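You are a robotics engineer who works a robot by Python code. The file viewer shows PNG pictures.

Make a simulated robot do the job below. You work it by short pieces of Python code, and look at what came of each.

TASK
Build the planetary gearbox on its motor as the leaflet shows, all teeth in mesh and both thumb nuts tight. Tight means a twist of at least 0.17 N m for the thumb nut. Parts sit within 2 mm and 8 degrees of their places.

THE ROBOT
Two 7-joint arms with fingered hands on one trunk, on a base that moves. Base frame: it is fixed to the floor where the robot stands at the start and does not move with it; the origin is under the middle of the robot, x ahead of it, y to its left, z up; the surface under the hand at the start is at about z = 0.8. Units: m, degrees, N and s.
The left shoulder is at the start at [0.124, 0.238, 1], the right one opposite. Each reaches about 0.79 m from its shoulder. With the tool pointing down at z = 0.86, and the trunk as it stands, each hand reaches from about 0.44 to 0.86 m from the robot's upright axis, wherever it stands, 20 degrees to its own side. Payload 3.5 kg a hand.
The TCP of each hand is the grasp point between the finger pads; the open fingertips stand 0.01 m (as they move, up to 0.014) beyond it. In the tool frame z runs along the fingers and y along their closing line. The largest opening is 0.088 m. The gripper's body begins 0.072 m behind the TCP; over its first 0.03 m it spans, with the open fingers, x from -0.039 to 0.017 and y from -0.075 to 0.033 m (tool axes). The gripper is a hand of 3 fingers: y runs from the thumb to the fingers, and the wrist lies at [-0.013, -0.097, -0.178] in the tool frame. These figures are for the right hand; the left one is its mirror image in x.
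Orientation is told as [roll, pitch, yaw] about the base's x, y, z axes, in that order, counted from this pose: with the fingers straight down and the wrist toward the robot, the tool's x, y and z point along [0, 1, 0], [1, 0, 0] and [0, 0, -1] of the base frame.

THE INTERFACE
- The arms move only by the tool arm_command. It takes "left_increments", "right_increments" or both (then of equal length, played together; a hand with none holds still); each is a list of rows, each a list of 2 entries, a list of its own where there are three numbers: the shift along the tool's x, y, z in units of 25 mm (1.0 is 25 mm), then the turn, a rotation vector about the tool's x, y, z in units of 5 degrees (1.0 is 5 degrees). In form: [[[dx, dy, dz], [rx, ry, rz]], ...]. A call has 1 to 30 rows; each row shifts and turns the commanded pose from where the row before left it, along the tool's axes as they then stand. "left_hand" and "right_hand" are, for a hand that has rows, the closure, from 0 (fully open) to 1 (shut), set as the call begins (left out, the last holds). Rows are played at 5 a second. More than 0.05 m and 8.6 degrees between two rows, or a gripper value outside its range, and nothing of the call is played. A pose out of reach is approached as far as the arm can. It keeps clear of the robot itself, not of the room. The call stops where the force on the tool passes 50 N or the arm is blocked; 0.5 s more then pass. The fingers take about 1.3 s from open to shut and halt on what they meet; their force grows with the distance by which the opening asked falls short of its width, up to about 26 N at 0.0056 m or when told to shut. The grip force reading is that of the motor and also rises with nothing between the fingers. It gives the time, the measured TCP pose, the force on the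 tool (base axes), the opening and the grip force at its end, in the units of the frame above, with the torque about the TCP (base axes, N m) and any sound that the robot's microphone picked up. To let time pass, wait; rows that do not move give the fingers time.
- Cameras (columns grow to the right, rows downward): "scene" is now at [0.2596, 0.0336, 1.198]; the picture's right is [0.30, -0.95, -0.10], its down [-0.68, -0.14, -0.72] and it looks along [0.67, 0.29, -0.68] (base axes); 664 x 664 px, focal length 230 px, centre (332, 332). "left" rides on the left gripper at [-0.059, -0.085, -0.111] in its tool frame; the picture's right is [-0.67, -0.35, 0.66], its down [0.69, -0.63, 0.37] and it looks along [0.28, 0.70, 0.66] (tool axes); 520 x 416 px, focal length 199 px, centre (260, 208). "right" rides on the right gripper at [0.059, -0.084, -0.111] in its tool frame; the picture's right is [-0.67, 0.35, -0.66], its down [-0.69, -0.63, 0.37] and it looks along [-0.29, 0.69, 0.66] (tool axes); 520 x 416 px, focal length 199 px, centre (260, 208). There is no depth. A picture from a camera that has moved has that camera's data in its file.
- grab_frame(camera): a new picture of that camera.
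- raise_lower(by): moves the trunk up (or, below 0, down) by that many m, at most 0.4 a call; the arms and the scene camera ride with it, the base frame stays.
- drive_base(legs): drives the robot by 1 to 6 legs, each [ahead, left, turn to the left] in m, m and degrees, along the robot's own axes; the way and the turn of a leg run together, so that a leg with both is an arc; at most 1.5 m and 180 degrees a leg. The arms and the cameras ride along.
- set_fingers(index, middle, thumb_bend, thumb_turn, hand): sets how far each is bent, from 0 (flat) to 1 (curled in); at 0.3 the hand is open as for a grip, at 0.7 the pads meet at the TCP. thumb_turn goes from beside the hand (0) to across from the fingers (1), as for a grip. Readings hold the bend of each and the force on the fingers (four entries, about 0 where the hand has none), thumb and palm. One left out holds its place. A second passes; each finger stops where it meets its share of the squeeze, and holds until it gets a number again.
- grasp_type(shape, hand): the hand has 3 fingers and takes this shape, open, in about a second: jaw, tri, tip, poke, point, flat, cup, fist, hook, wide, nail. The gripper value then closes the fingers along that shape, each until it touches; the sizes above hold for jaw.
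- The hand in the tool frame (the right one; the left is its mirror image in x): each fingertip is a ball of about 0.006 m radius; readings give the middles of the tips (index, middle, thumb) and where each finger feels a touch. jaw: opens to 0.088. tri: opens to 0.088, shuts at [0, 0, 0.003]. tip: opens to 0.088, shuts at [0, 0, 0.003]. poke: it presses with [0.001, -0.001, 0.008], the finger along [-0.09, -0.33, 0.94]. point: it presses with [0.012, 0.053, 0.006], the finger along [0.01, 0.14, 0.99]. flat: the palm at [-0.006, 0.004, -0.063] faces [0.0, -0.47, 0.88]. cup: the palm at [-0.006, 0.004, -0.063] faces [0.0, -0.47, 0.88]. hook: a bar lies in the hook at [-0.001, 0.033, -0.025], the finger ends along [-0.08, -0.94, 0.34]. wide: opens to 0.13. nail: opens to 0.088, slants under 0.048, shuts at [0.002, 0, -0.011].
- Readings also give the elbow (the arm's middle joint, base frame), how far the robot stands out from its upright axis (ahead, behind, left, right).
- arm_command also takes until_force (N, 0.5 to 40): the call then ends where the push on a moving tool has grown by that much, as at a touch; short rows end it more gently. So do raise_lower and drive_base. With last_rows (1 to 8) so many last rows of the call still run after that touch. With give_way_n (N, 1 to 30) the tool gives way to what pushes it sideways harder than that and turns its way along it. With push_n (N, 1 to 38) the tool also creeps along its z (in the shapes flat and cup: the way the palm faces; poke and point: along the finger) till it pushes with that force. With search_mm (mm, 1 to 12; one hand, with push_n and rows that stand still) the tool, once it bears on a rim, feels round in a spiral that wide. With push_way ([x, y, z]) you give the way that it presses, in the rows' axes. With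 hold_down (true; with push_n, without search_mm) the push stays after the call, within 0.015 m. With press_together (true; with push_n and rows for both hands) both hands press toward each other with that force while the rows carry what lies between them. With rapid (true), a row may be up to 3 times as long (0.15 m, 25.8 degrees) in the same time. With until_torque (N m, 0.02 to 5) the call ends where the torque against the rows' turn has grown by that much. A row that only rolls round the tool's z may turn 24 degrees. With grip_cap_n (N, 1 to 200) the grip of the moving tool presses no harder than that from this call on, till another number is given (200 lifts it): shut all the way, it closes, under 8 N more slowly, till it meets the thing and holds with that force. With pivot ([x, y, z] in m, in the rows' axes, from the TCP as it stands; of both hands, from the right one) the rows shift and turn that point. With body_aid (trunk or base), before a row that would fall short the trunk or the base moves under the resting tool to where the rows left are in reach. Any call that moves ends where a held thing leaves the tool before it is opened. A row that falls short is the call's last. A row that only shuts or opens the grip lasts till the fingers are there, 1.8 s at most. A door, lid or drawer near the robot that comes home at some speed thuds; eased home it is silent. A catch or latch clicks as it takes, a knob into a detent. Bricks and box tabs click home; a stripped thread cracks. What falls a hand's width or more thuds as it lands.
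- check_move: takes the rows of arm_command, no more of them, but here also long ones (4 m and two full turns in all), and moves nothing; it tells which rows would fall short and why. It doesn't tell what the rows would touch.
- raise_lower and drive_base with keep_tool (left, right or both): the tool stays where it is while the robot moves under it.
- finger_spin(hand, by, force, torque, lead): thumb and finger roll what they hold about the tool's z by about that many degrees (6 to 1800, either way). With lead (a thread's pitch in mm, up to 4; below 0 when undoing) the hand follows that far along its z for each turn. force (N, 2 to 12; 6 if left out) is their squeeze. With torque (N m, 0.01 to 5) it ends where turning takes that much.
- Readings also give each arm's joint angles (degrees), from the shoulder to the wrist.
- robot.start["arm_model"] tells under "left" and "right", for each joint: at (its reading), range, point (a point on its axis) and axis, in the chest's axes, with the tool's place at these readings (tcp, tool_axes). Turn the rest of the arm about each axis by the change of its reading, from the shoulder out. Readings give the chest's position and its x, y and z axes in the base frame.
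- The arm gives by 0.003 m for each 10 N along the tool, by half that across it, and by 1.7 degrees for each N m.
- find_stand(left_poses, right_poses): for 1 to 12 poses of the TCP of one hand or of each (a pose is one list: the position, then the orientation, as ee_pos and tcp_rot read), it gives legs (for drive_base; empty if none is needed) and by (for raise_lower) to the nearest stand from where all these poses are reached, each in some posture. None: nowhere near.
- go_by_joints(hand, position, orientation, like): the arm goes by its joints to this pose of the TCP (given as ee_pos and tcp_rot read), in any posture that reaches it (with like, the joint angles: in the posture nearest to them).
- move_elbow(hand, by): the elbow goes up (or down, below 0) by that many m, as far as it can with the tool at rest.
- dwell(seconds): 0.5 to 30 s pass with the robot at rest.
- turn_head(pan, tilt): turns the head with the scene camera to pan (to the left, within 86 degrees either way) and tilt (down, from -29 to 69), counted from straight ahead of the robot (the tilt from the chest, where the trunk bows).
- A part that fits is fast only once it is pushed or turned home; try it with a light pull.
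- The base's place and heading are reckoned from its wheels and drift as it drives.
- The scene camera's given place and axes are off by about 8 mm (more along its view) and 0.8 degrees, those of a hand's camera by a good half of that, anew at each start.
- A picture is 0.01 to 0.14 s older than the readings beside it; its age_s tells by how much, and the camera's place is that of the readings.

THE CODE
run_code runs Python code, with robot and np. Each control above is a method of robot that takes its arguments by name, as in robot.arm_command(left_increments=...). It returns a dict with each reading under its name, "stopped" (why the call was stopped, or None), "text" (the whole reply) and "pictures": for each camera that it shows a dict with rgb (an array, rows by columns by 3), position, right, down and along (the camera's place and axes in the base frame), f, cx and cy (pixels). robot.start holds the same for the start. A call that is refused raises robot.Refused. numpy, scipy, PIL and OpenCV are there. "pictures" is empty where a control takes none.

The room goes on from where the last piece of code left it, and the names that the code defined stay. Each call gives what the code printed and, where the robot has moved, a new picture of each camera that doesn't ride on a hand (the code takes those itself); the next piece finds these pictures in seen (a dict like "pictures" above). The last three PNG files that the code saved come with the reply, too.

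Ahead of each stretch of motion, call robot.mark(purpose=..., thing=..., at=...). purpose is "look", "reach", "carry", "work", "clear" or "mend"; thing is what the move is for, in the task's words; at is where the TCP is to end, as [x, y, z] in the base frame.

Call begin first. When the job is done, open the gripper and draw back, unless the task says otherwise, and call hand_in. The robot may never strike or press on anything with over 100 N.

Request:
begin()

```text
The code runs in /workdir/runs/start0.
time_s: 0.0
left_ee_pos: [0.444, 0.3329, 1.0816]
left_tcp_rot: [-0.2, 0.1, 0.2]
left_ft_force: [0.2, -0.3, 0.7]
left_moment: [0.0, -0.03, -0.02]
left_width: 0.088
left_finger_force: 0.0
left_shape: jaw
left_bend: [0.3, 0.3, 0.3, 0.97]
left_finger forces: [0.1, 0.0, 0.1, 0.0, 0.0, 0.1]
left_fingertips: [[-0.0051, 0.0486, 0.0016], [0.0094, 0.0505, 0.0031], [-0.0009, -0.0501, 0.0008]]
left_joint angles: [57.8, 128.5, -6.2, 116.9, 141.0, -85.8, 60.4]
left_elbow: [0.1046, 0.4828, 1.177]
right_ee_pos: [0.4295, -0.0709, 1.1225]
right_tcp_rot: [0.0, 0.1, -0.1]
right_ft_force: [-0.2, 0.0, -0.2]
right_moment: [0.03, 0.03, -0.01]
right_width: 0.0874
right_finger_force: 0.0
right_shape: jaw
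right_bend: [0.3, 0.3, 0.3, 0.97]
right_finger forces: [0.0, 0.0, 0.0, 0.1, 0.1, 0.1]
right_fingertips: [[0.0048, 0.0493, 0.0022], [-0.0083, 0.0497, 0.0033], [0.0002, -0.0496, 0.0019]]
right_joint angles: [150.6, 64.1, -73.7, 113.3, -117.6, 120.2, -137.8]
right_elbow: [0.3073, -0.3621, 1.2334]
trunk travel left (down, up): [-0.1, 0.355]
robot x, y, heading: [-0.0007, -0.0005, 0.2]
stands out: [0.508, 0.241, 0.562, 0.422]
chest position: [0.0702, 0.0011, 1.009]
chest axes: [[0.9451, -0.0003, -0.3269], [0.0, 1.0, -0.0009], [0.3269, 0.0008, 0.9451]]
head pan, tilt: [18.7, 25.1]
at 0 s; pictures: scene
```

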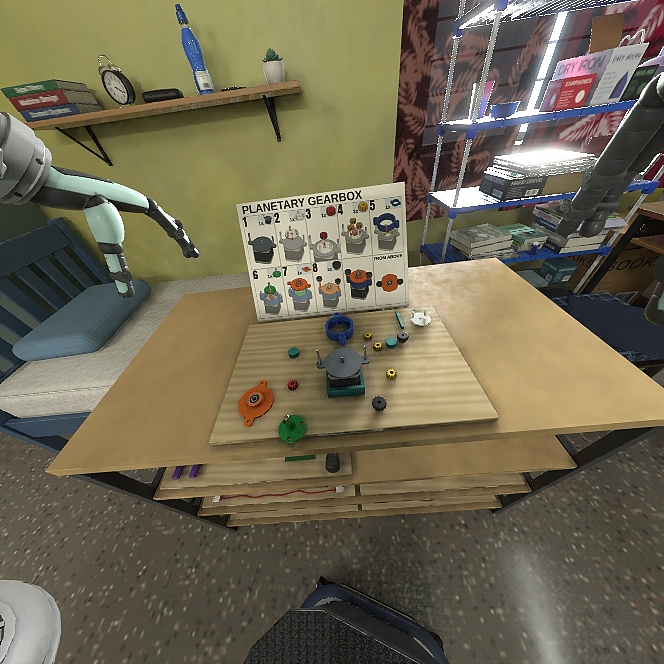

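```python
import numpy as np, cv2
from PIL import Image
print(robot.start.keys())
print(robot.start['arm_model'])
r = robot.grab_frame(camera='scene')
print(r.keys()); print(r['text'])
p = r['pictures']['scene']
print({k:v for k,v in p.items() if k!='rgb'})
S0=p
def crop(p,x0,y0,x1,y1,s,name):
    im=Image.fromarray(p['rgb']).crop((x0,y0,x1,y1)).resize((int((x1-x0)*s),int((y1-y0)*s)),Image.LANCZOS); im.save(name)
crop(p,225,170,425,330,6,'leaf.png')
crop(p,200,295,510,455,4,'board.png')
L=robot.grab_frame(camera='left')['pictures']['left']
R=robot.grab_frame(camera='right')['pictures']['right']
Image.fromarray(np.hstack([L['rgb'],R['rgb']])).resize((1560,624),Image.LANCZOS).save('hands.png')
```

```text
dict_keys(['stopped', 'text', 'time_s', 'left_ee_pos', 'left_tcp_rot', 'left_ft_force', 'left_moment', 'left_width', 'left_finger_force', 'left_shape', 'left_bend', 'left_finger forces', 'left_fingertips', 'left_joint angles', 'left_elbow', 'right_ee_pos', 'right_tcp_rot', 'right_ft_force', 'right_moment', 'right_width', 'right_finger_force', 'right_shape', 'right_bend', 'right_finger forces', 'right_fingertips', 'right_joint angles', 'right_elbow', 'trunk travel left (down, up)', 'robot x, y, heading', 'stands out', 'chest position', 'chest axes', 'head pan, tilt', 'pictures', 'arm_model'])
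{'left': {'at': [57.78, 128.46, -6.19, 116.92, 140.97, -85.75, 60.36], 'range': [[-66.0, 170.0], [-23.0, 147.0], [-147.0, 147.0], [2.0, 144.0], [-164.0, 164.0], [-164.0, 164.0], [-172.0, 172.0]], 'point': [[0.0361, 0.1722, 0.0005], [0.0529, 0.2368, 0.0095], [0.025, 0.312, 0.051], [-0.0224, 0.4819, 0.17], [0.0404, 0.4503, 0.2353], [0.1738, 0.3431, 0.3276], [0.2195, 0.3431, 0.297]], 'axis': [[0.0013, -0.9551, -0.2963], [0.5304, -0.2505, 0.8099], [0.3088, -0.8326, -0.4597], [0.7277, 0.518, -0.4495], [-0.6859, 0.5515, -0.4747], [-0.8337, -0.4291, -0.3477], [-0.8313, -0.001, 0.5559]], 'slides': [False, False, False, False, False, False, False], 'tcp': [0.3238, 0.3306, 0.1916], 'tool_axes': [[-0.0011, 1.0, 0.0001], [0.9442, 0.001, 0.3294], [0.3294, 0.0005, -0.9442]]}, 'right': {'at': [150.58, 64.08, -73.73, 113.31, -117.62, 120.21, -137.78], 'range': [[-66.0, 170.0], [-23.0, 147.0], [-147.0, 147.0], [2.0, 144.0], [-164.0, 164.0], [-164.0, 164.0], [-172.0, 172.0]], 'point': [[0.0362, -0.1739, 0.0002], [0.0459, -0.2303, 0.0358], [0.076, -0.2774, 0.1067], [0.149, -0.363, 0.2873], [0.1552, -0.2771, 0.3295], [0.1471, -0.0857, 0.3622], [0.1928, -0.0856, 0.3316]], 'axis': [[-0.0008, -0.9556, 0.2947], [0.8727, -0.1445, -0.4663], [0.3331, -0.5221, 0.7852], [-0.9378, -0.0967, 0.3335], [-0.0416, 0.9848, 0.1685], [0.0911, 0.642, -0.7613], [0.8308, 0.0012, -0.5565]], 'slides': [False, False, False, False, False, False, False], 'tcp': [0.297, -0.0727, 0.2261], 'tool_axes': [[-0.0009, 1.0, 0.0008], [0.9445, 0.0006, 0.3286], [0.3286, 0.0011, -0.9445]]}}
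dict_keys(['stopped', 'text', 'taken', 'pictures'])
taken
{'position': array([0.2596, 0.0336, 1.198 ]), 'right': array([ 0.3033, -0.9472, -0.1041]), 'down': array([-0.6757, -0.1368, -0.7244]), 'along': array([ 0.6719,  0.2901, -0.6815]), 'f': 229.5, 'cx': 332.0, 'cy': 332.0, 'age_s': 0.075}
at 0 s; pictures: leaf.png, board.png, hands.png
```

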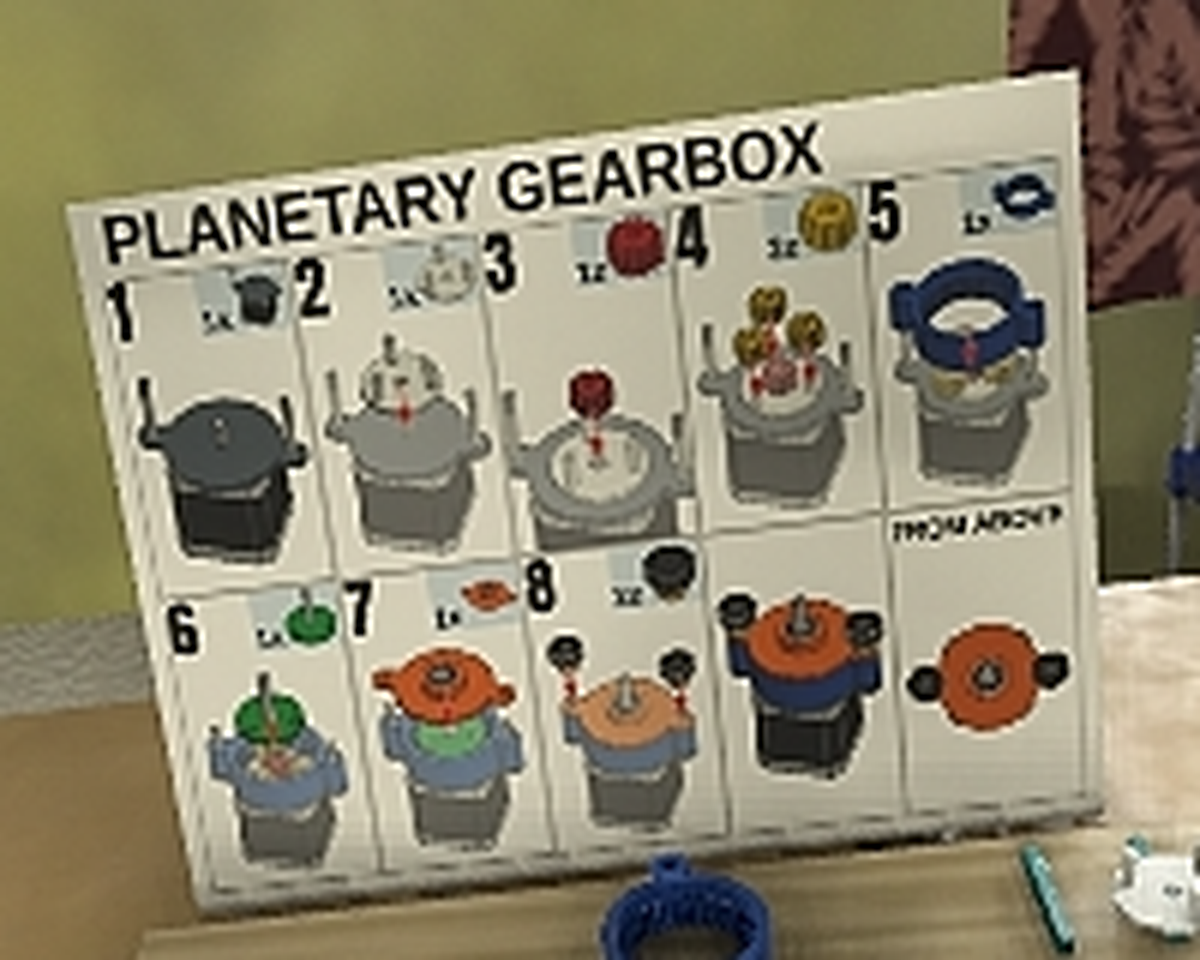

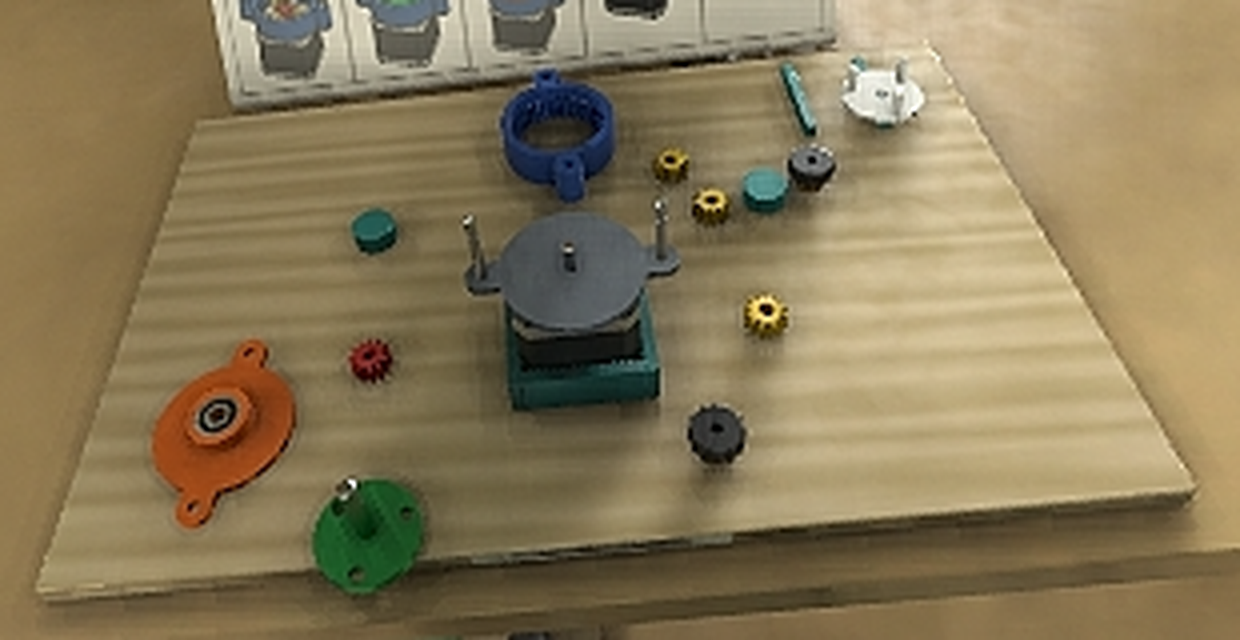

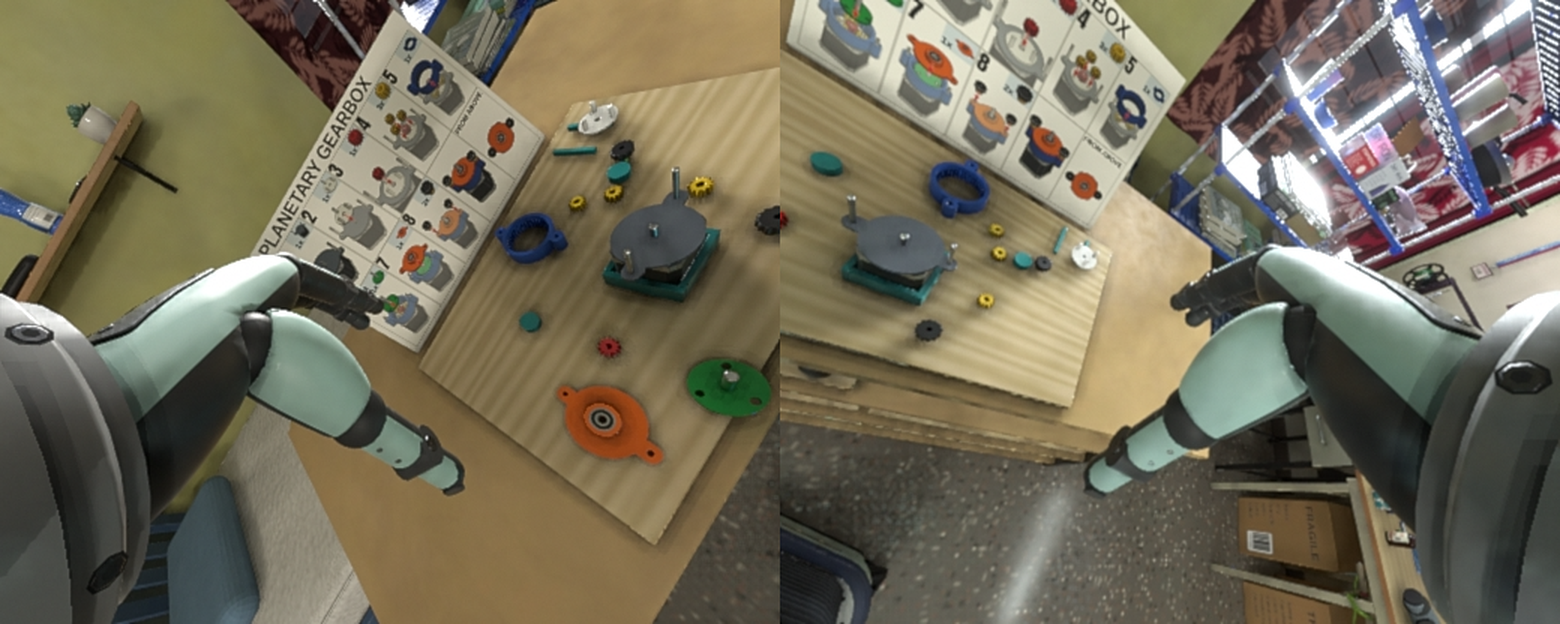

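```python
for c in (L,R): print({k:v for k,v in c.items() if k!='rgb'})
L0,R0=L,R
crop(L,320,50,520,320,5,'l.png')
crop(R,0,80,240,250,6,'r.png')
crop(R,0,0,280,160,5,'r2.png')
```

```text
{'position': array([0.3587, 0.2736, 1.191 ]), 'right': array([-0.3492, -0.6711, -0.654 ]), 'down': array([-0.6304,  0.6846, -0.3659]), 'along': array([ 0.6933,  0.2845, -0.6622]), 'f': 199.4, 'cx': 260.0, 'cy': 208.0, 'age_s': 0.089}
{'position': array([ 0.3453, -0.0119,  1.2336]), 'right': array([ 0.3496, -0.6697,  0.6552]), 'down': array([-0.6293, -0.686 , -0.3653]), 'along': array([ 0.6941, -0.2845, -0.6612]), 'f': 199.4, 'cx': 260.0, 'cy': 208.0, 'age_s': 0.078}
at 0 s; pictures: l.png, r.png, r2.png
```

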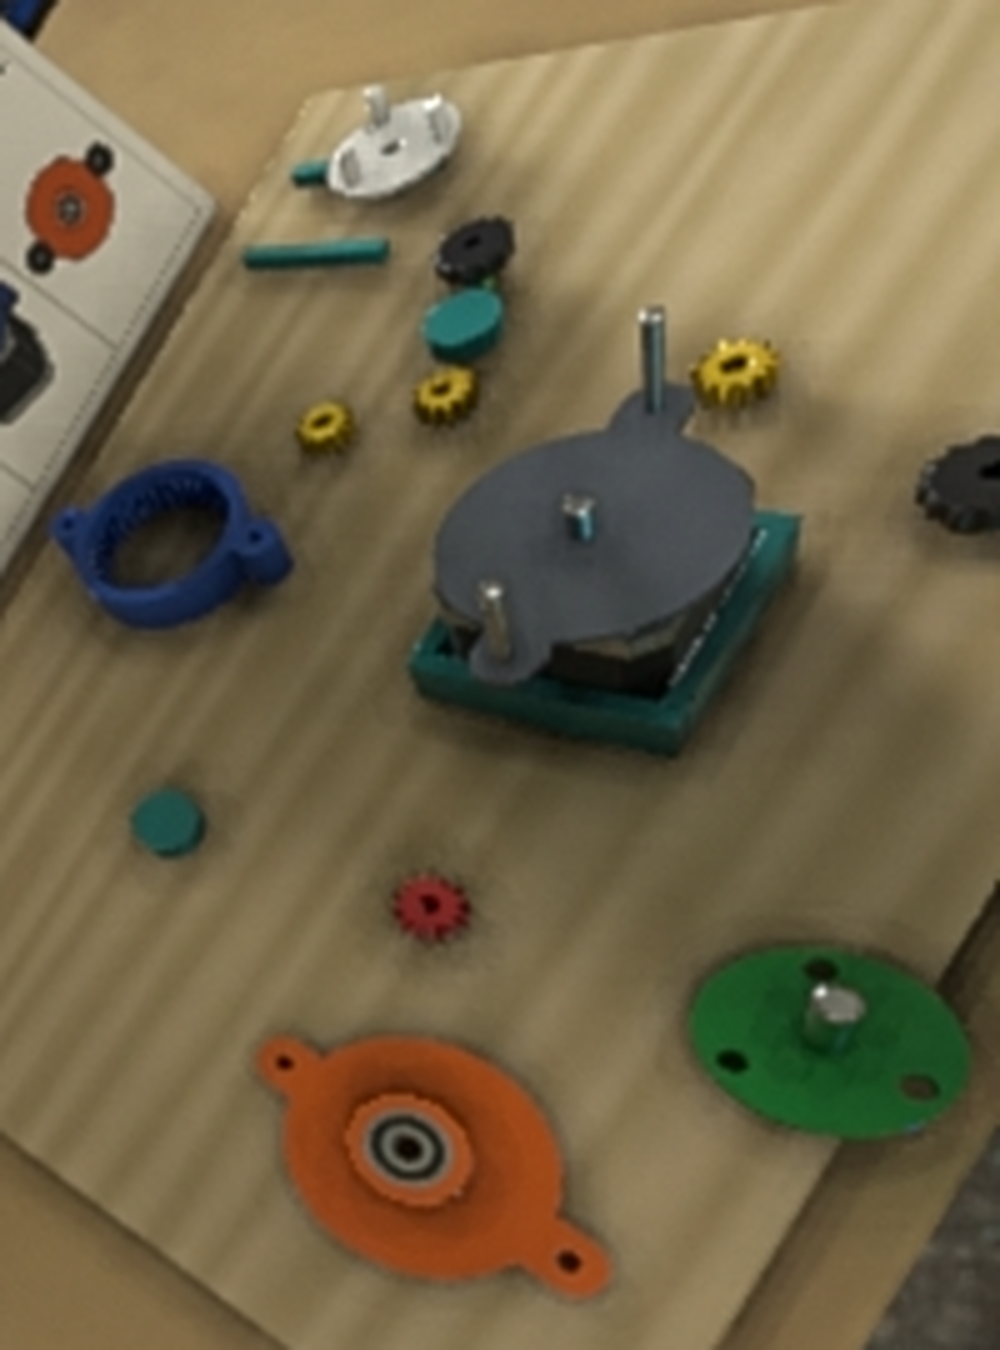

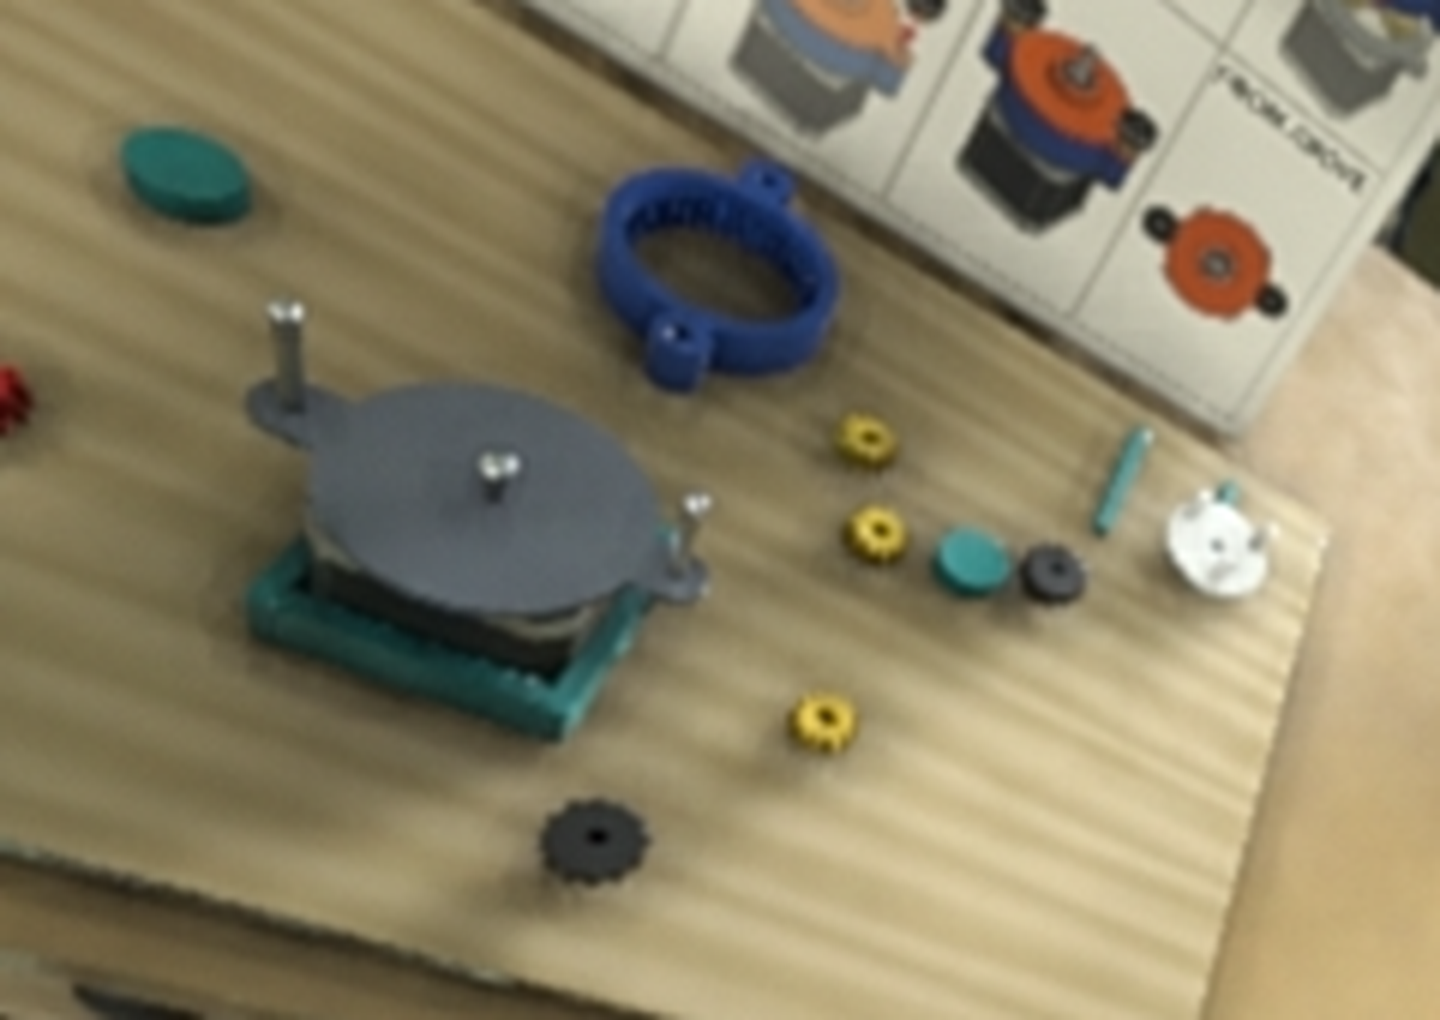

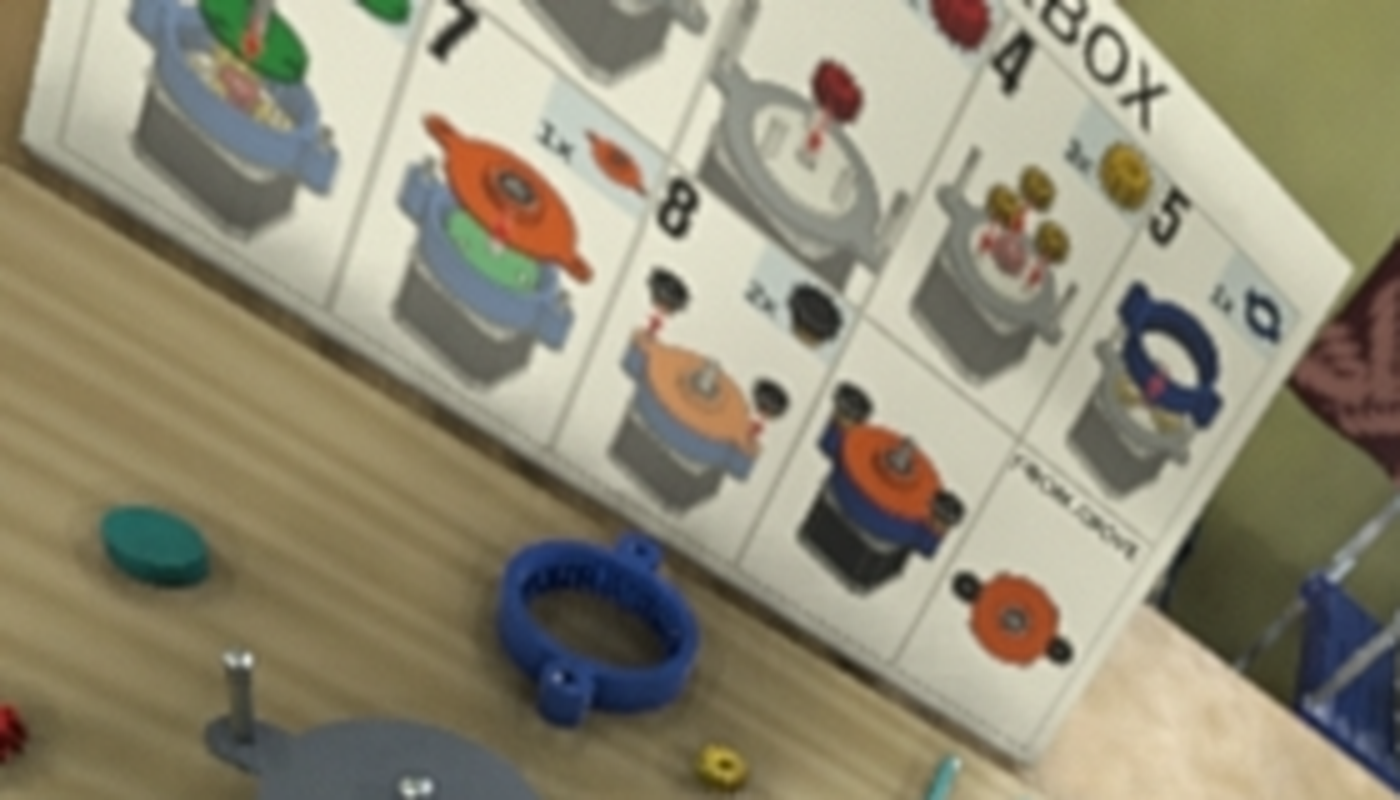

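```python
from scipy.spatial.transform import Rotation as Rot
from scipy.optimize import least_squares
np.set_printoptions(precision=4,suppress=True,linewidth=160)
def ray(p,u,v):
    d=p['along']+p['right']*(u-p['cx'])/p['f']+p['down']*(v-p['cy'])/p['f']; return d/np.linalg.norm(d)
def proj(p,X):
    d=np.asarray(X,float)-p['position']; z=d@p['along']
    return np.stack([p['cx']+p['f']*(d@p['right'])/z, p['cy']+p['f']*(d@p['down'])/z],-1)
def tri(obs):
    A=np.zeros((3,3));b=np.zeros(3)
    for p,uv in obs:
        d=ray(p,*uv);M=np.eye(3)-np.outer(d,d);A+=M;b+=M@p['position']
    return np.linalg.solve(A,b)
def onz(p,u,v,z):
    d=ray(p,u,v); return p['position']+d*(z-p['position'][2])/d[2]
s=lambda x,y:(200+x/4,295+y/4)
l=lambda x,y:(320+x/5,50+y/5)
r_=lambda x,y:(x/6,80+y/6)
P={'shaft':(s(568,249),l(577,503),r_(497,465)),
'studL':(s(468,220),l(492,592),r_(286,312)),
'studR':(s(661,204),l(652,315),r_(697,503)),
'sun':(s(370,355),l(430,903),None),
'yA':(s(671,160),l(324,422),r_(868,437)),
'yB':(s(711,202),l(443,388),r_(879,530)),
'yC':(s(766,311),l(735,363),r_(826,716)),
'nut1':(s(812,160),l(472,243),r_(1056,569)),
'nut2':(s(717,429),l(995,470),r_(597,836)),
'white':(s(882,94),l(392,147),r_(1219,545)),
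'lugN':(s(569,164),l(255,537),r_(679,333)),
'lugF':(s(547,76),l(68,523),r_(769,181)),
'tealL':(s(374,225),l(168,820),r_(184,165)),
'tealR':(s(765,184),l(463,318),r_(972,557)),
'cover':(s(217,415),l(409,1148),None),
'covF':(s(251,352),l(284,1062),None),
'covN':(s(194,510),l(569,1260),None),
'gshaft':(s(346,489),l(838,1001),None),
'gh1':(s(407,513),l(820,970),None),
'gh2':(s(356,574),l(919,1086),None),
'gh3':(s(340,507),l(732,1061),None),
'rod1a':(s(787,67),l(248,257),r_(1143,432)),
'rod1b':(s(811,130),l(386,248),r_(1101,528)),
'rod2a':(s(859,62),l(297,174),r_(1230,488)),
'bFR':(s(932,45),l(310,95),r_(1328,522)),
'jigNR':(s(659,370),l(800,515),r_(568,705)),
'jigNL':(s(511,378),l(682,717),r_(250,597)),
}
cams=[S0,L0,R0]
for k,v in P.items():
    obs=[(c,uv) for c,uv in zip(cams,v) if uv is not None]
    X=tri(obs); print(k,X,[np.round(proj(c,X)-uv,1) for c,uv in obs])
```

```text
shaft [0.5139 0.1345 0.8791] [array([-1.9, -0.3]), array([1.2, 0.1]), array([2.5, 0.9])]
studL [0.4988 0.1731 0.9039] [array([-1.6,  0.5]), array([ 0.7, -0.5]), array([2.4, 0.4])]
studR [0.5296 0.0954 0.9016] [array([-2.2, -0.4]), array([ 1.2, -0.2]), array([2.3, 1.2])]
sun [0.4775 0.2316 0.8106] [array([-0.3,  0.4]), array([-0.3, -0.6])]
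yA [0.6447 0.1153 0.8129] [array([-2.3,  0.2]), array([ 0.5, -0.7]), array([1.8, 1.1])]
yB [0.6182 0.0866 0.812 ] [array([-2.1, -0.2]), array([ 0.7, -0.3]), array([1.7, 1. ])]
yC [0.55   0.0473 0.8124] [array([-2.2, -0.4]), array([ 1. , -0.2]), array([1.8, 1. ])]
nut1 [0.655  0.0368 0.8185] [array([-2.6,  0.2]), array([ 0.6, -0.8]), array([1.7, 1. ])]
nut2 [0.475  0.0588 0.8207] [array([-1.9, -0.5]), array([1.4, 0. ]), array([2. , 0.7])]
white [0.7317 0.0017 0.8098] [array([-2.8,  0.1]), array([ 0.2, -1. ]), array([1.3, 1.4])]
lugN [0.616  0.1692 0.8261] [array([-2.3,  0.3]), array([ 0.8, -0.5]), array([2.5, 0.9])]
lugF [0.6916 0.2055 0.8255] [array([-2. ,  0.4]), array([ 0.5, -0.6]), array([2. , 0.9])]
tealL [0.5546 0.2683 0.8155] [array([-2. ,  0.6]), array([ 0.5, -0.7]), array([2.9, 0.7])]
tealR [0.6368 0.06   0.8122] [array([-2.5,  0.2]), array([ 0.5, -0.9]), array([1.7, 1.1])]
cover [0.425  0.289  0.8153] [array([-0.4,  0.4]), array([-0.3, -0.8])]
covF [0.4675 0.2995 0.8032] [array([-0.5,  0.6]), array([-0.4, -0.9])]
covN [0.3842 0.2796 0.8045] [array([-0.1,  0.1]), array([-0.1, -0.3])]
gshaft [0.3962 0.1954 0.8458] [array([-0.,  0.]), array([-0., -0.])]
gh1 [0.4086 0.1821 0.8047] [array([-0.2,  0.2]), array([-0.3, -0.4])]
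gh2 [0.378  0.1921 0.8063] [array([ 0. , -0.1]), array([0. , 0.1])]
gh3 [0.4026 0.2131 0.8052] [array([-0.4,  0.4]), array([-0.4, -0.7])]
rod1a [0.7532 0.0607 0.8049] [array([-2.4,  0.4]), array([ 0. , -1.1]), array([1.2, 1.3])]
rod1b [0.6958 0.0397 0.8052] [array([-2.5,  0. ]), array([ 0.4, -0.8]), array([1.4, 1.2])]
rod2a [0.7707 0.0173 0.8021] [array([-2.9,  0.2]), array([ 0.4, -1. ]), array([1.5, 1.3])]
bFR [ 0.8144 -0.0276  0.791 ] [array([-3.5, -0.2]), array([ 0.7, -0.8]), array([1.7, 1.7])]
jigNR [0.4953 0.0897 0.8266] [array([-2.2, -0.7]), array([ 0.7, -0.3]), array([1.9, 1.5])]
jigNL [0.4695 0.1525 0.8311] [array([-1.6,  0.6]), array([ 1.1, -0.3]), array([ 2.7, -0.1])]
at 0 s; pictures: none, as the robot has not moved
```

```python
lib = r'''
import numpy as np, cv2
from PIL import Image, ImageDraw
from scipy.spatial.transform import Rotation as Rot, Slerp
from scipy.optimize import least_squares
R00=np.array([[0,1,0],[1,0,0],[0,0,-1.]]).T
def RM(rpy): return Rot.from_euler('xyz',rpy,degrees=True).as_matrix()@R00
def RPY(R): return Rot.from_matrix(R@R00.T).as_euler('xyz',degrees=True)
CAL={'scene':np.zeros(6),'left':np.zeros(6),'right':np.zeros(6)}
def cal(p,c=None):
    c=CAL[p['cam']] if c is None else c
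    R=np.stack([p['right'],p['down'],p['along']],1)
    U,_,Vt=np.linalg.svd(R);R=U@Vt
    R2=R@Rot.from_rotvec(c[3:]).as_matrix()
    q=dict(p);q['position']=p['position']+R@c[:3];q['right'],q['down'],q['along']=R2.T
    return q
'''
exec(lib)
S0['cam']='scene';L0['cam']='left';R0['cam']='right'
IM={'S0':S0,'L0':L0,'R0':R0}
OBS=[]
for k,v in P.items():
    for n,uv in zip(('S0','L0','R0'),v):
        if uv is not None: OBS.append((n,k,np.array(uv),0.4))
for n,uv in (('S0',(408.3,305.8)),('R0',(1237/6,80+437/6)),('L0',(320+213/5,50+205/5))): OBS.append((n,'leafBR',np.array(uv),0.7))
for n,uv in (('S0',(225+1077/6,170+72/6)),('R0',(1353/5,268/5)),('L0',(393/1.5,10/1.5))): OBS.append((n,'leafTR',np.array(uv),1.0))
for n,uv in (('S0',(225+200/6,170+912/6)),('R0',(22/5,150/5)),('L0',(416/1.5,350/1.5))): OBS.append((n,'leafBL',np.array(uv),1.0))
def BA(verbose=True):
    names=sorted({o[1] for o in OBS if sum(1 for q in OBS if q[1]==o[1])>1})
    X0=[tri([(cal(IM[o[0]]),o[2]) for o in OBS if o[1]==n]) for n in names]
    cn=['scene','left','right']; idx={n:i for i,n in enumerate(names)}
    ob=[o for o in OBS if o[1] in idx]
    def f(x):
        C={n:cal(p,x[6*cn.index(p['cam']):6*cn.index(p['cam'])+6]) for n,p in IM.items()}
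        X=x[18:].reshape(-1,3)
        res=[(proj(C[o[0]],X[idx[o[1]]])-o[2])/o[3] for o in ob]
        pr=[x[0:3]/np.array([.005,.005,.008]),x[3:6]/np.radians(.5),x[6:9]/.003,x[9:12]/np.radians(.3),x[12:15]/.003,x[15:18]/np.radians(.3)]
        return np.concatenate(res+pr)
    so=least_squares(f,np.concatenate([CAL[c] for c in cn]+X0),x_scale=.001)
    for i,c in enumerate(cn): CAL[c]=so.x[6*i:6*i+6]
    X={n:so.x[18+3*i:21+3*i] for n,i in idx.items()}
    if verbose:
        for c in cn: print(c,CAL[c][:3]*1000,np.degrees(CAL[c][3:]))
        print('rms',np.sqrt(np.mean(so.fun**2)))
    return X
X=BA()
for k,v in X.items(): print(k,v)
def zoom(p,c,h,s):
    x0=int(round(c[0]-h));y0=int(round(c[1]-h))
    return Image.fromarray(p['rgb']).crop((x0,y0,x0+2*h,y0+2*h)).resize((2*h*s,2*h*s),Image.BICUBIC)
ims=[zoom(p,proj(cal(p),X['white']),24,11) for p in (S0,L0,R0)]
Image.fromarray(np.hstack([np.array(i) for i in ims])).save('w.png')
ims=[zoom(p,proj(cal(p),X['shaft']),44,6) for p in (S0,L0,R0)]
Image.fromarray(np.hstack([np.array(i) for i in ims])).save('m.png')
```

```text
scene [-0.4685 -0.7949  5.0385] [-0.0955 -0.6467 -0.4951]
left [ 0.1325  0.9522 -1.2878] [ 0.1554  0.0828 -0.1501]
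right [ 0.6199 -0.109   0.9159] [-0.2085 -0.0329  0.3066]
rms 0.547325020676811
bFR [ 0.8076 -0.0237  0.7971]
covF [0.4635 0.2983 0.81  ]
covN [0.3825 0.2786 0.81  ]
cover [0.4222 0.288  0.8211]
gh1 [0.4063 0.1826 0.8125]
gh2 [0.3767 0.1923 0.8132]
gh3 [0.4003 0.2131 0.8124]
gshaft [0.3944 0.1956 0.8518]
jigNL [0.4682 0.1531 0.8347]
jigNR [0.4935 0.0909 0.8315]
leafBL [0.6538 0.4338 0.7935]
leafBR [0.8058 0.0374 0.7935]
leafTR [0.944  0.0903 1.0605]
lugF [0.6889 0.2061 0.8282]
lugN [0.6133 0.1701 0.8295]
nut1 [0.6509 0.0392 0.8237]
nut2 [0.4735 0.0605 0.826 ]
rod1a [0.7478 0.063  0.81  ]
rod1b [0.6908 0.0423 0.8108]
rod2a [0.7648 0.0204 0.8077]
shaft [0.5123 0.1352 0.8823]
studL [0.4977 0.1733 0.9058]
studR [0.5277 0.0965 0.9049]
sun [0.4733 0.2315 0.8185]
tealL [0.553  0.2683 0.818 ]
tealR [0.633  0.0621 0.8172]
white [0.7258 0.005  0.8158]
yA [0.6414 0.1166 0.8172]
yB [0.6149 0.0882 0.8169]
yC [0.5473 0.0494 0.8179]
at 0 s; pictures: w.png, m.png
```

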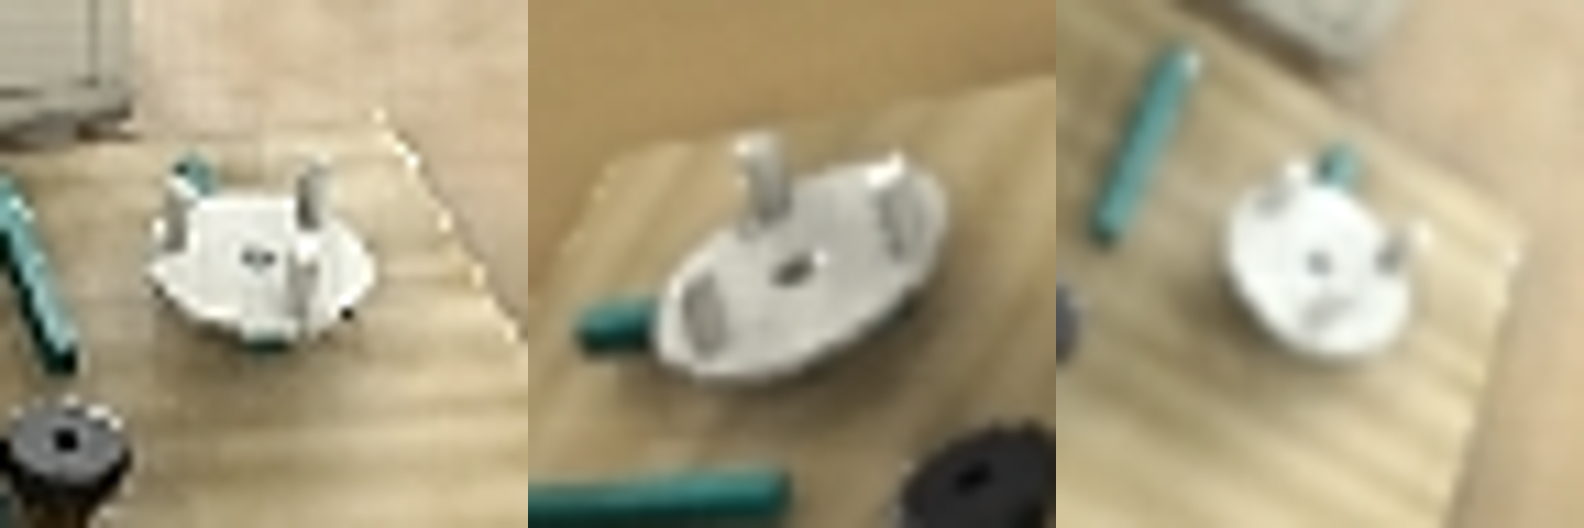

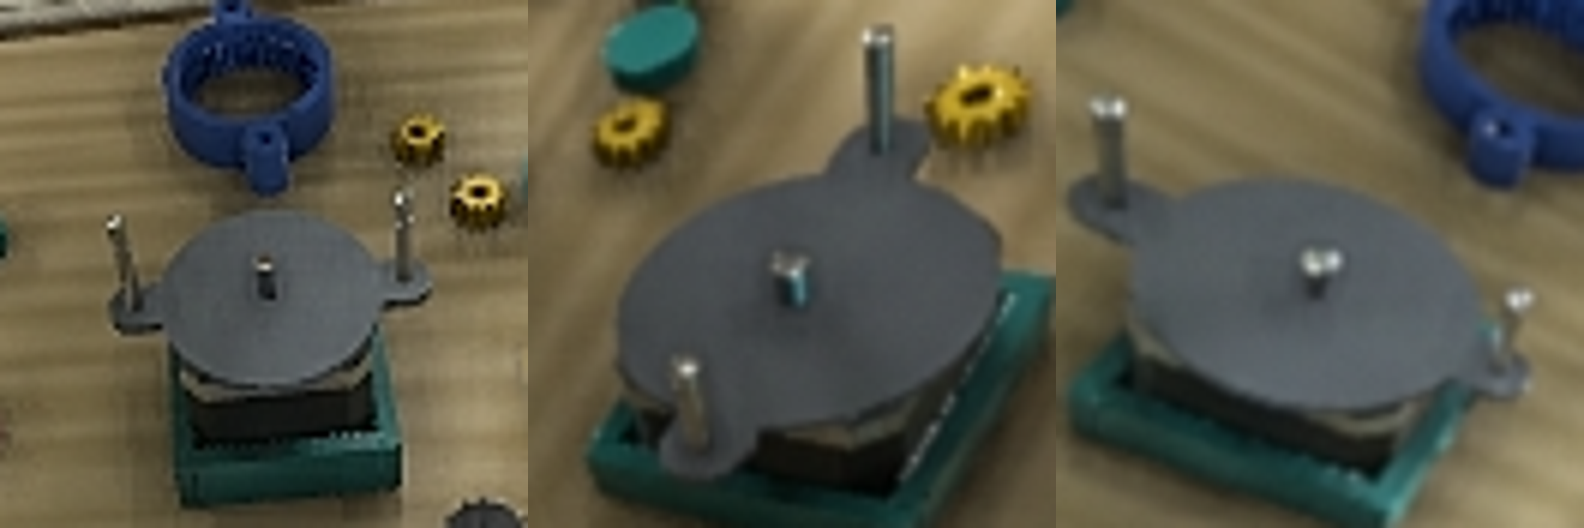

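```python
from scipy.interpolate import CubicSpline
ST=dict(robot.start)
def upd(r):
    for k,v in r.items():
        if k not in('pictures','text'): ST[k]=v
    return r
def pose(h): return np.array(ST[h+'_ee_pos'],float),RM(ST[h+'_tcp_rot'])
def rows_from(ps,Rs):
    rows=[]
    for i in range(len(ps)-1):
        d=Rs[i].T@(ps[i+1]-ps[i])/0.025
        w=np.degrees(Rot.from_matrix(Rs[i].T@Rs[i+1]).as_rotvec())/5
        rows.append([[float(a) for a in d],[float(a) for a in w]])
    return rows
def bez(pts,n=400,rad=0.04):
    pts=[np.array(p,float) for p in pts]
    out=[pts[0]]
    for i in range(1,len(pts)-1):
        a,b,c=pts[i-1],pts[i],pts[i+1]
        la,lc=np.linalg.norm(a-b),np.linalg.norm(c-b)
        ra=min(rad,la*(0.7 if i==1 else 0.5)); rc=min(rad,lc*(0.7 if i==len(pts)-2 else 0.5))
        p0=b+(a-b)/max(la,1e-9)*ra; p2=b+(c-b)/max(lc,1e-9)*rc
        for t in np.linspace(0,1,20): out.append((1-t)**2*p0+2*t*(1-t)*b+t*t*p2)
    out.append(pts[-1]); return np.array(out)
def path(h,pts,rpy=None,v=0.035,w=6.5,n=None,rad=0.04,rs=(0,1),start=None):
    p0,R0_=pose(h) if start is None else start
    R1=R0_ if rpy is None else RM(rpy)
    c=bez([p0]+list(pts),rad=rad); sl=np.r_[0,np.cumsum(np.linalg.norm(np.diff(c,axis=0),axis=1))]
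    rv=Rot.from_matrix(R0_.T@R1).as_rotvec(); ang=np.degrees(np.linalg.norm(rv))
    if n is None: n=int(max(2,np.ceil(1.35*sl[-1]/v),np.ceil(1.35*ang/w/(rs[1]-rs[0]))))
    t=np.linspace(0,1,n+1); e=0.3*t+0.7*(3*t**2-2*t**3)
    ps=np.stack([np.interp(e*sl[-1],sl,c[:,k]) for k in range(3)],1)
    er=np.clip((e-rs[0])/(rs[1]-rs[0]),0,1)
    Rs=[R0_@Rot.from_rotvec(rv*a).as_matrix() for a in er]
    return rows_from(ps,Rs)
def show(r,h):
    print(h,'stop:',r.get('stopped'),'t',r.get('time_s'),'pos',r[h+'_ee_pos'],'rot',r[h+'_tcp_rot'],'F',r[h+'_ft_force'],'M',r[h+'_moment'],'w',r[h+'_width'],'grip',r[h+'_finger_force'])
    print('   tips',r[h+'_fingertips'],'ff',r[h+'_finger forces'],'q',r[h+'_joint angles'],'elb',r[h+'_elbow'])
def go(h,pts,rpy=None,hand=None,v=0.035,w=6.5,n=None,rad=0.04,rs=(0,1),still=0,quiet=False,**kw):
    rows=path(h,pts,rpy,v,w,n,rad,rs)+[[[0,0,0],[0,0,0]]]*still
    a={h+'_increments':rows}
    if hand is not None: a[h+'_hand']=hand
    r=upd(robot.arm_command(**a,**kw))
    if not quiet: show(r,h)
    return r
def snap(cam,name):
    p=robot.grab_frame(camera=cam)['pictures'][cam]; p['cam']=cam; IM[name]=p
    p['ST']={k:ST[k] for k in ST if k.startswith('left_') or k.startswith('right_')}
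    return p
for h,c in (('left',L0),('right',R0)):
    p,R=pose(h); print(h,R.T@(c['position']-p),R.T@c['right'],R.T@c['down'],R.T@c['along'])
# pin directions of the white carrier
for nm,c,k,pts in (('S',S0,0,[(176,243),(307,218),(303,312)]),('L',L0,1,[(710,335),(768,215),(898,238)]),('R',R0,2,[(1268,205),(1388,262),(1313,315)])):
    cc=proj(cal(c),X['white']); x0=round(cc[0]-24);y0=round(cc[1]-24)
    for (a,b) in pts:
        q=onz(cal(c),x0+(a-528*k)/11,y0+b/11,X['white'][2])-X['white']; print(nm,q,np.degrees(np.arctan2(q[1],q[0])),np.linalg.norm(q))
for yaw in (-40,20,70,90,110):
    rows=path('right',[[0.726,0.005,0.93],[0.726,0.005,0.815]],[0,0,yaw],rs=(0,.7))
    print(yaw,len(rows),robot.check_move(right_increments=rows)['text'])
```

```text
left [-0.0594 -0.0857 -0.109 ] [-0.6676 -0.3504  0.6569] [ 0.6881 -0.6274  0.3646] [0.2844 0.6954 0.66  ]
right [ 0.0589 -0.0845 -0.111 ] [-0.6691  0.3496 -0.6558] [-0.6871 -0.6275  0.3664] [-0.2833  0.6957  0.66  ]
S [0.0023 0.0178 0.    ] 82.59044878928611 0.01791134688332729
S [ 0.0166 -0.0092  0.    ] -28.912732952039093 0.018931981939992404
S [-0.0158 -0.0098  0.    ] -148.28019737914818 0.01856193917317562
L [0.0031 0.0164 0.    ] 79.24936929038368 0.016648944505537666
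L [ 0.0154 -0.0087  0.    ] -29.30986673705837 0.017682184726960003
L [-0.0141 -0.0092  0.    ] -146.7628849656684 0.016804253604729594
R [0.0018 0.0178 0.    ] 84.180458996579 0.01791554140479493
R [ 0.0163 -0.0109  0.    ] -33.743752821111656 0.019623151979934902
R [-0.0136 -0.0077  0.    ] -150.46306310164593 0.015616144184008173
-40 19 every row is in reach
right fingertips at the last pose, as now bent (base frame): [[0.766, -0.023, 0.815], [0.758, -0.034, 0.814], [0.687, 0.037, 0.816]]
20 19 every row is in reach
right fingertips at the last pose, as now bent (base frame): [[0.77, 0.027, 0.815], [0.775, 0.014, 0.814], [0.678, -0.012, 0.816]]
70 21 right hand would fall short: row 10, 11, 12, 13, 14 (row 10: joint 7 at its end (1 is at the shoulder); short by 0.03 m and 6.0 degrees; another posture of the arm reaches the last pose; with body_aid the robot looks for a place from which the rows are in reach)
right fingertips at the last pose, as now bent (base frame): [[0.737, 0.053, 0.815], [0.751, 0.049, 0.814], [0.708, -0.042, 0.816]]
90 27 right hand would fall short: row 11, 12, 13, 14, 15, 16, 17, 18 (row 11: joint 7 at its end (1 is at the shoulder); short by 0.022 m and 6.0 degrees; the last pose is in reach with the trunk moved by -0.1 m; with body_aid the robot looks for a place from which the rows are in reach)
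right fingertips at the last pose, as now bent (base frame): [[0.72, 0.054, 0.815], [0.734, 0.055, 0.814], [0.725, -0.045, 0.816]]
Traceback (most recent call last):
  File "code5", line 60, in <module>
    print(yaw,len(rows),robot.check_move(right_increments=rows)['text'])
                        ~~~~~~~~~~~~~~~~^^^^^^^^^^^^^^^^^^^^^^^
Refused: the rows must be a list of 1 to 30 entries
at 0 s; pictures: scene
```

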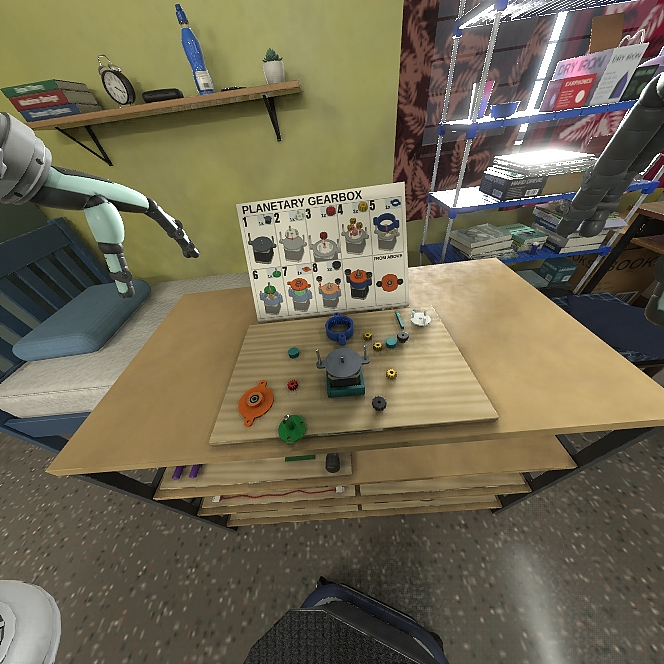

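```python
robot.mark(purpose='reach',thing='white planet carrier',at=[0.726,0.005,0.816])
r=go('right',[[0.715,0.004,0.97],[0.726,0.005,0.875]],[0,0,-20],hand=0.15,rad=0.08)
print(r['text'])
p=snap('right','R1'); snap('scene','S1'); snap('left','L1')
pp,R=pose('right'); print(R.T@(p['position']-pp),R.T@p['right'],R.T@p['down'],R.T@p['along'])
pp,R=pose('left'); print(R.T@(IM['L1']['position']-pp), IM['L1']['position'],IM['S1']['position'])
crop(p,0,0,520,416,3,'r.png')
```

```text
right stop: None t 4.7 pos [0.7245, 0.0047, 0.8784] rot [-0.2, 0.0, -19.6] F [0.0, -0.1, -0.3] M [-0.01, 0.01, -0.01] w 0.0739 grip 0.1
   tips [[0.0053, 0.0433, 0.0028], [-0.0089, 0.0432, 0.0024], [0.0, -0.0441, 0.0022]] ff [0.1, 0.0, 0.1, 0.0, 0.0, 0.0] q [119.7, 21.7, -88.7, 49.3, -135.3, 90.5, -129.7] elb [0.4244, -0.1813, 1.0698]
time_s: 4.7
left_ee_pos: [0.4443, 0.3332, 1.0817]
left_tcp_rot: [-0.2, 0.1, 0.2]
left_ft_force: [-0.1, -0.3, -0.9]
left_moment: [0.01, 0.0, -0.01]
left_width: 0.088
left_finger_force: 0.1
left_shape: jaw
left_bend: [0.3, 0.3, 0.3, 0.97]
left_finger forces: [0.0, 0.0, 0.0, 0.0, 0.0, 0.0]
left_fingertips: [[-0.0051, 0.0486, 0.0016], [0.0094, 0.0505, 0.0031], [-0.0009, -0.0501, 0.0008]]
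left_joint angles: [57.8, 128.5, -6.2, 117.0, 141.1, -85.8, 60.4]
left_elbow: [0.1059, 0.4813, 1.1748]
right_ee_pos: [0.7245, 0.0047, 0.8784]
right_tcp_rot: [-0.2, 0.0, -19.6]
right_ft_force: [0.0, -0.1, -0.3]
right_moment: [-0.01, 0.01, -0.01]
right_width: 0.0739
right_finger_force: 0.1
right_shape: jaw
right_bend: [0.36, 0.36, 0.36, 0.98]
right_finger forces: [0.1, 0.0, 0.1, 0.0, 0.0, 0.0]
right_fingertips: [[0.0053, 0.0433, 0.0028], [-0.0089, 0.0432, 0.0024], [0.0, -0.0441, 0.0022]]
right_joint angles: [119.7, 21.7, -88.7, 49.3, -135.3, 90.5, -129.7]
right_elbow: [0.4244, -0.1813, 1.0698]
right joints allow a turn about the tool's z of: [20.0, -40.0]
trunk travel left (down, up): [-0.1, 0.355]
robot x, y, heading: [-0.0007, -0.0005, 0.2]
stands out: [0.783, 0.241, 0.563, 0.299]
chest position: [0.0714, 0.0016, 1.0093]
chest axes: [[0.9449, -0.0005, -0.3275], [0.0, 1.0, -0.0014], [0.3275, 0.0014, 0.9449]]
head pan, tilt: [18.7, 25.1]
[ 0.0593 -0.0855 -0.1087] [-0.6709  0.3476 -0.655 ] [-0.6842 -0.6307  0.3661] [-0.286   0.6938  0.661 ]
[-0.0594 -0.0856 -0.1091] [0.3591 0.2739 1.1912] [0.2606 0.0343 1.1979]
at 5 s; pictures: scene, r.png
```

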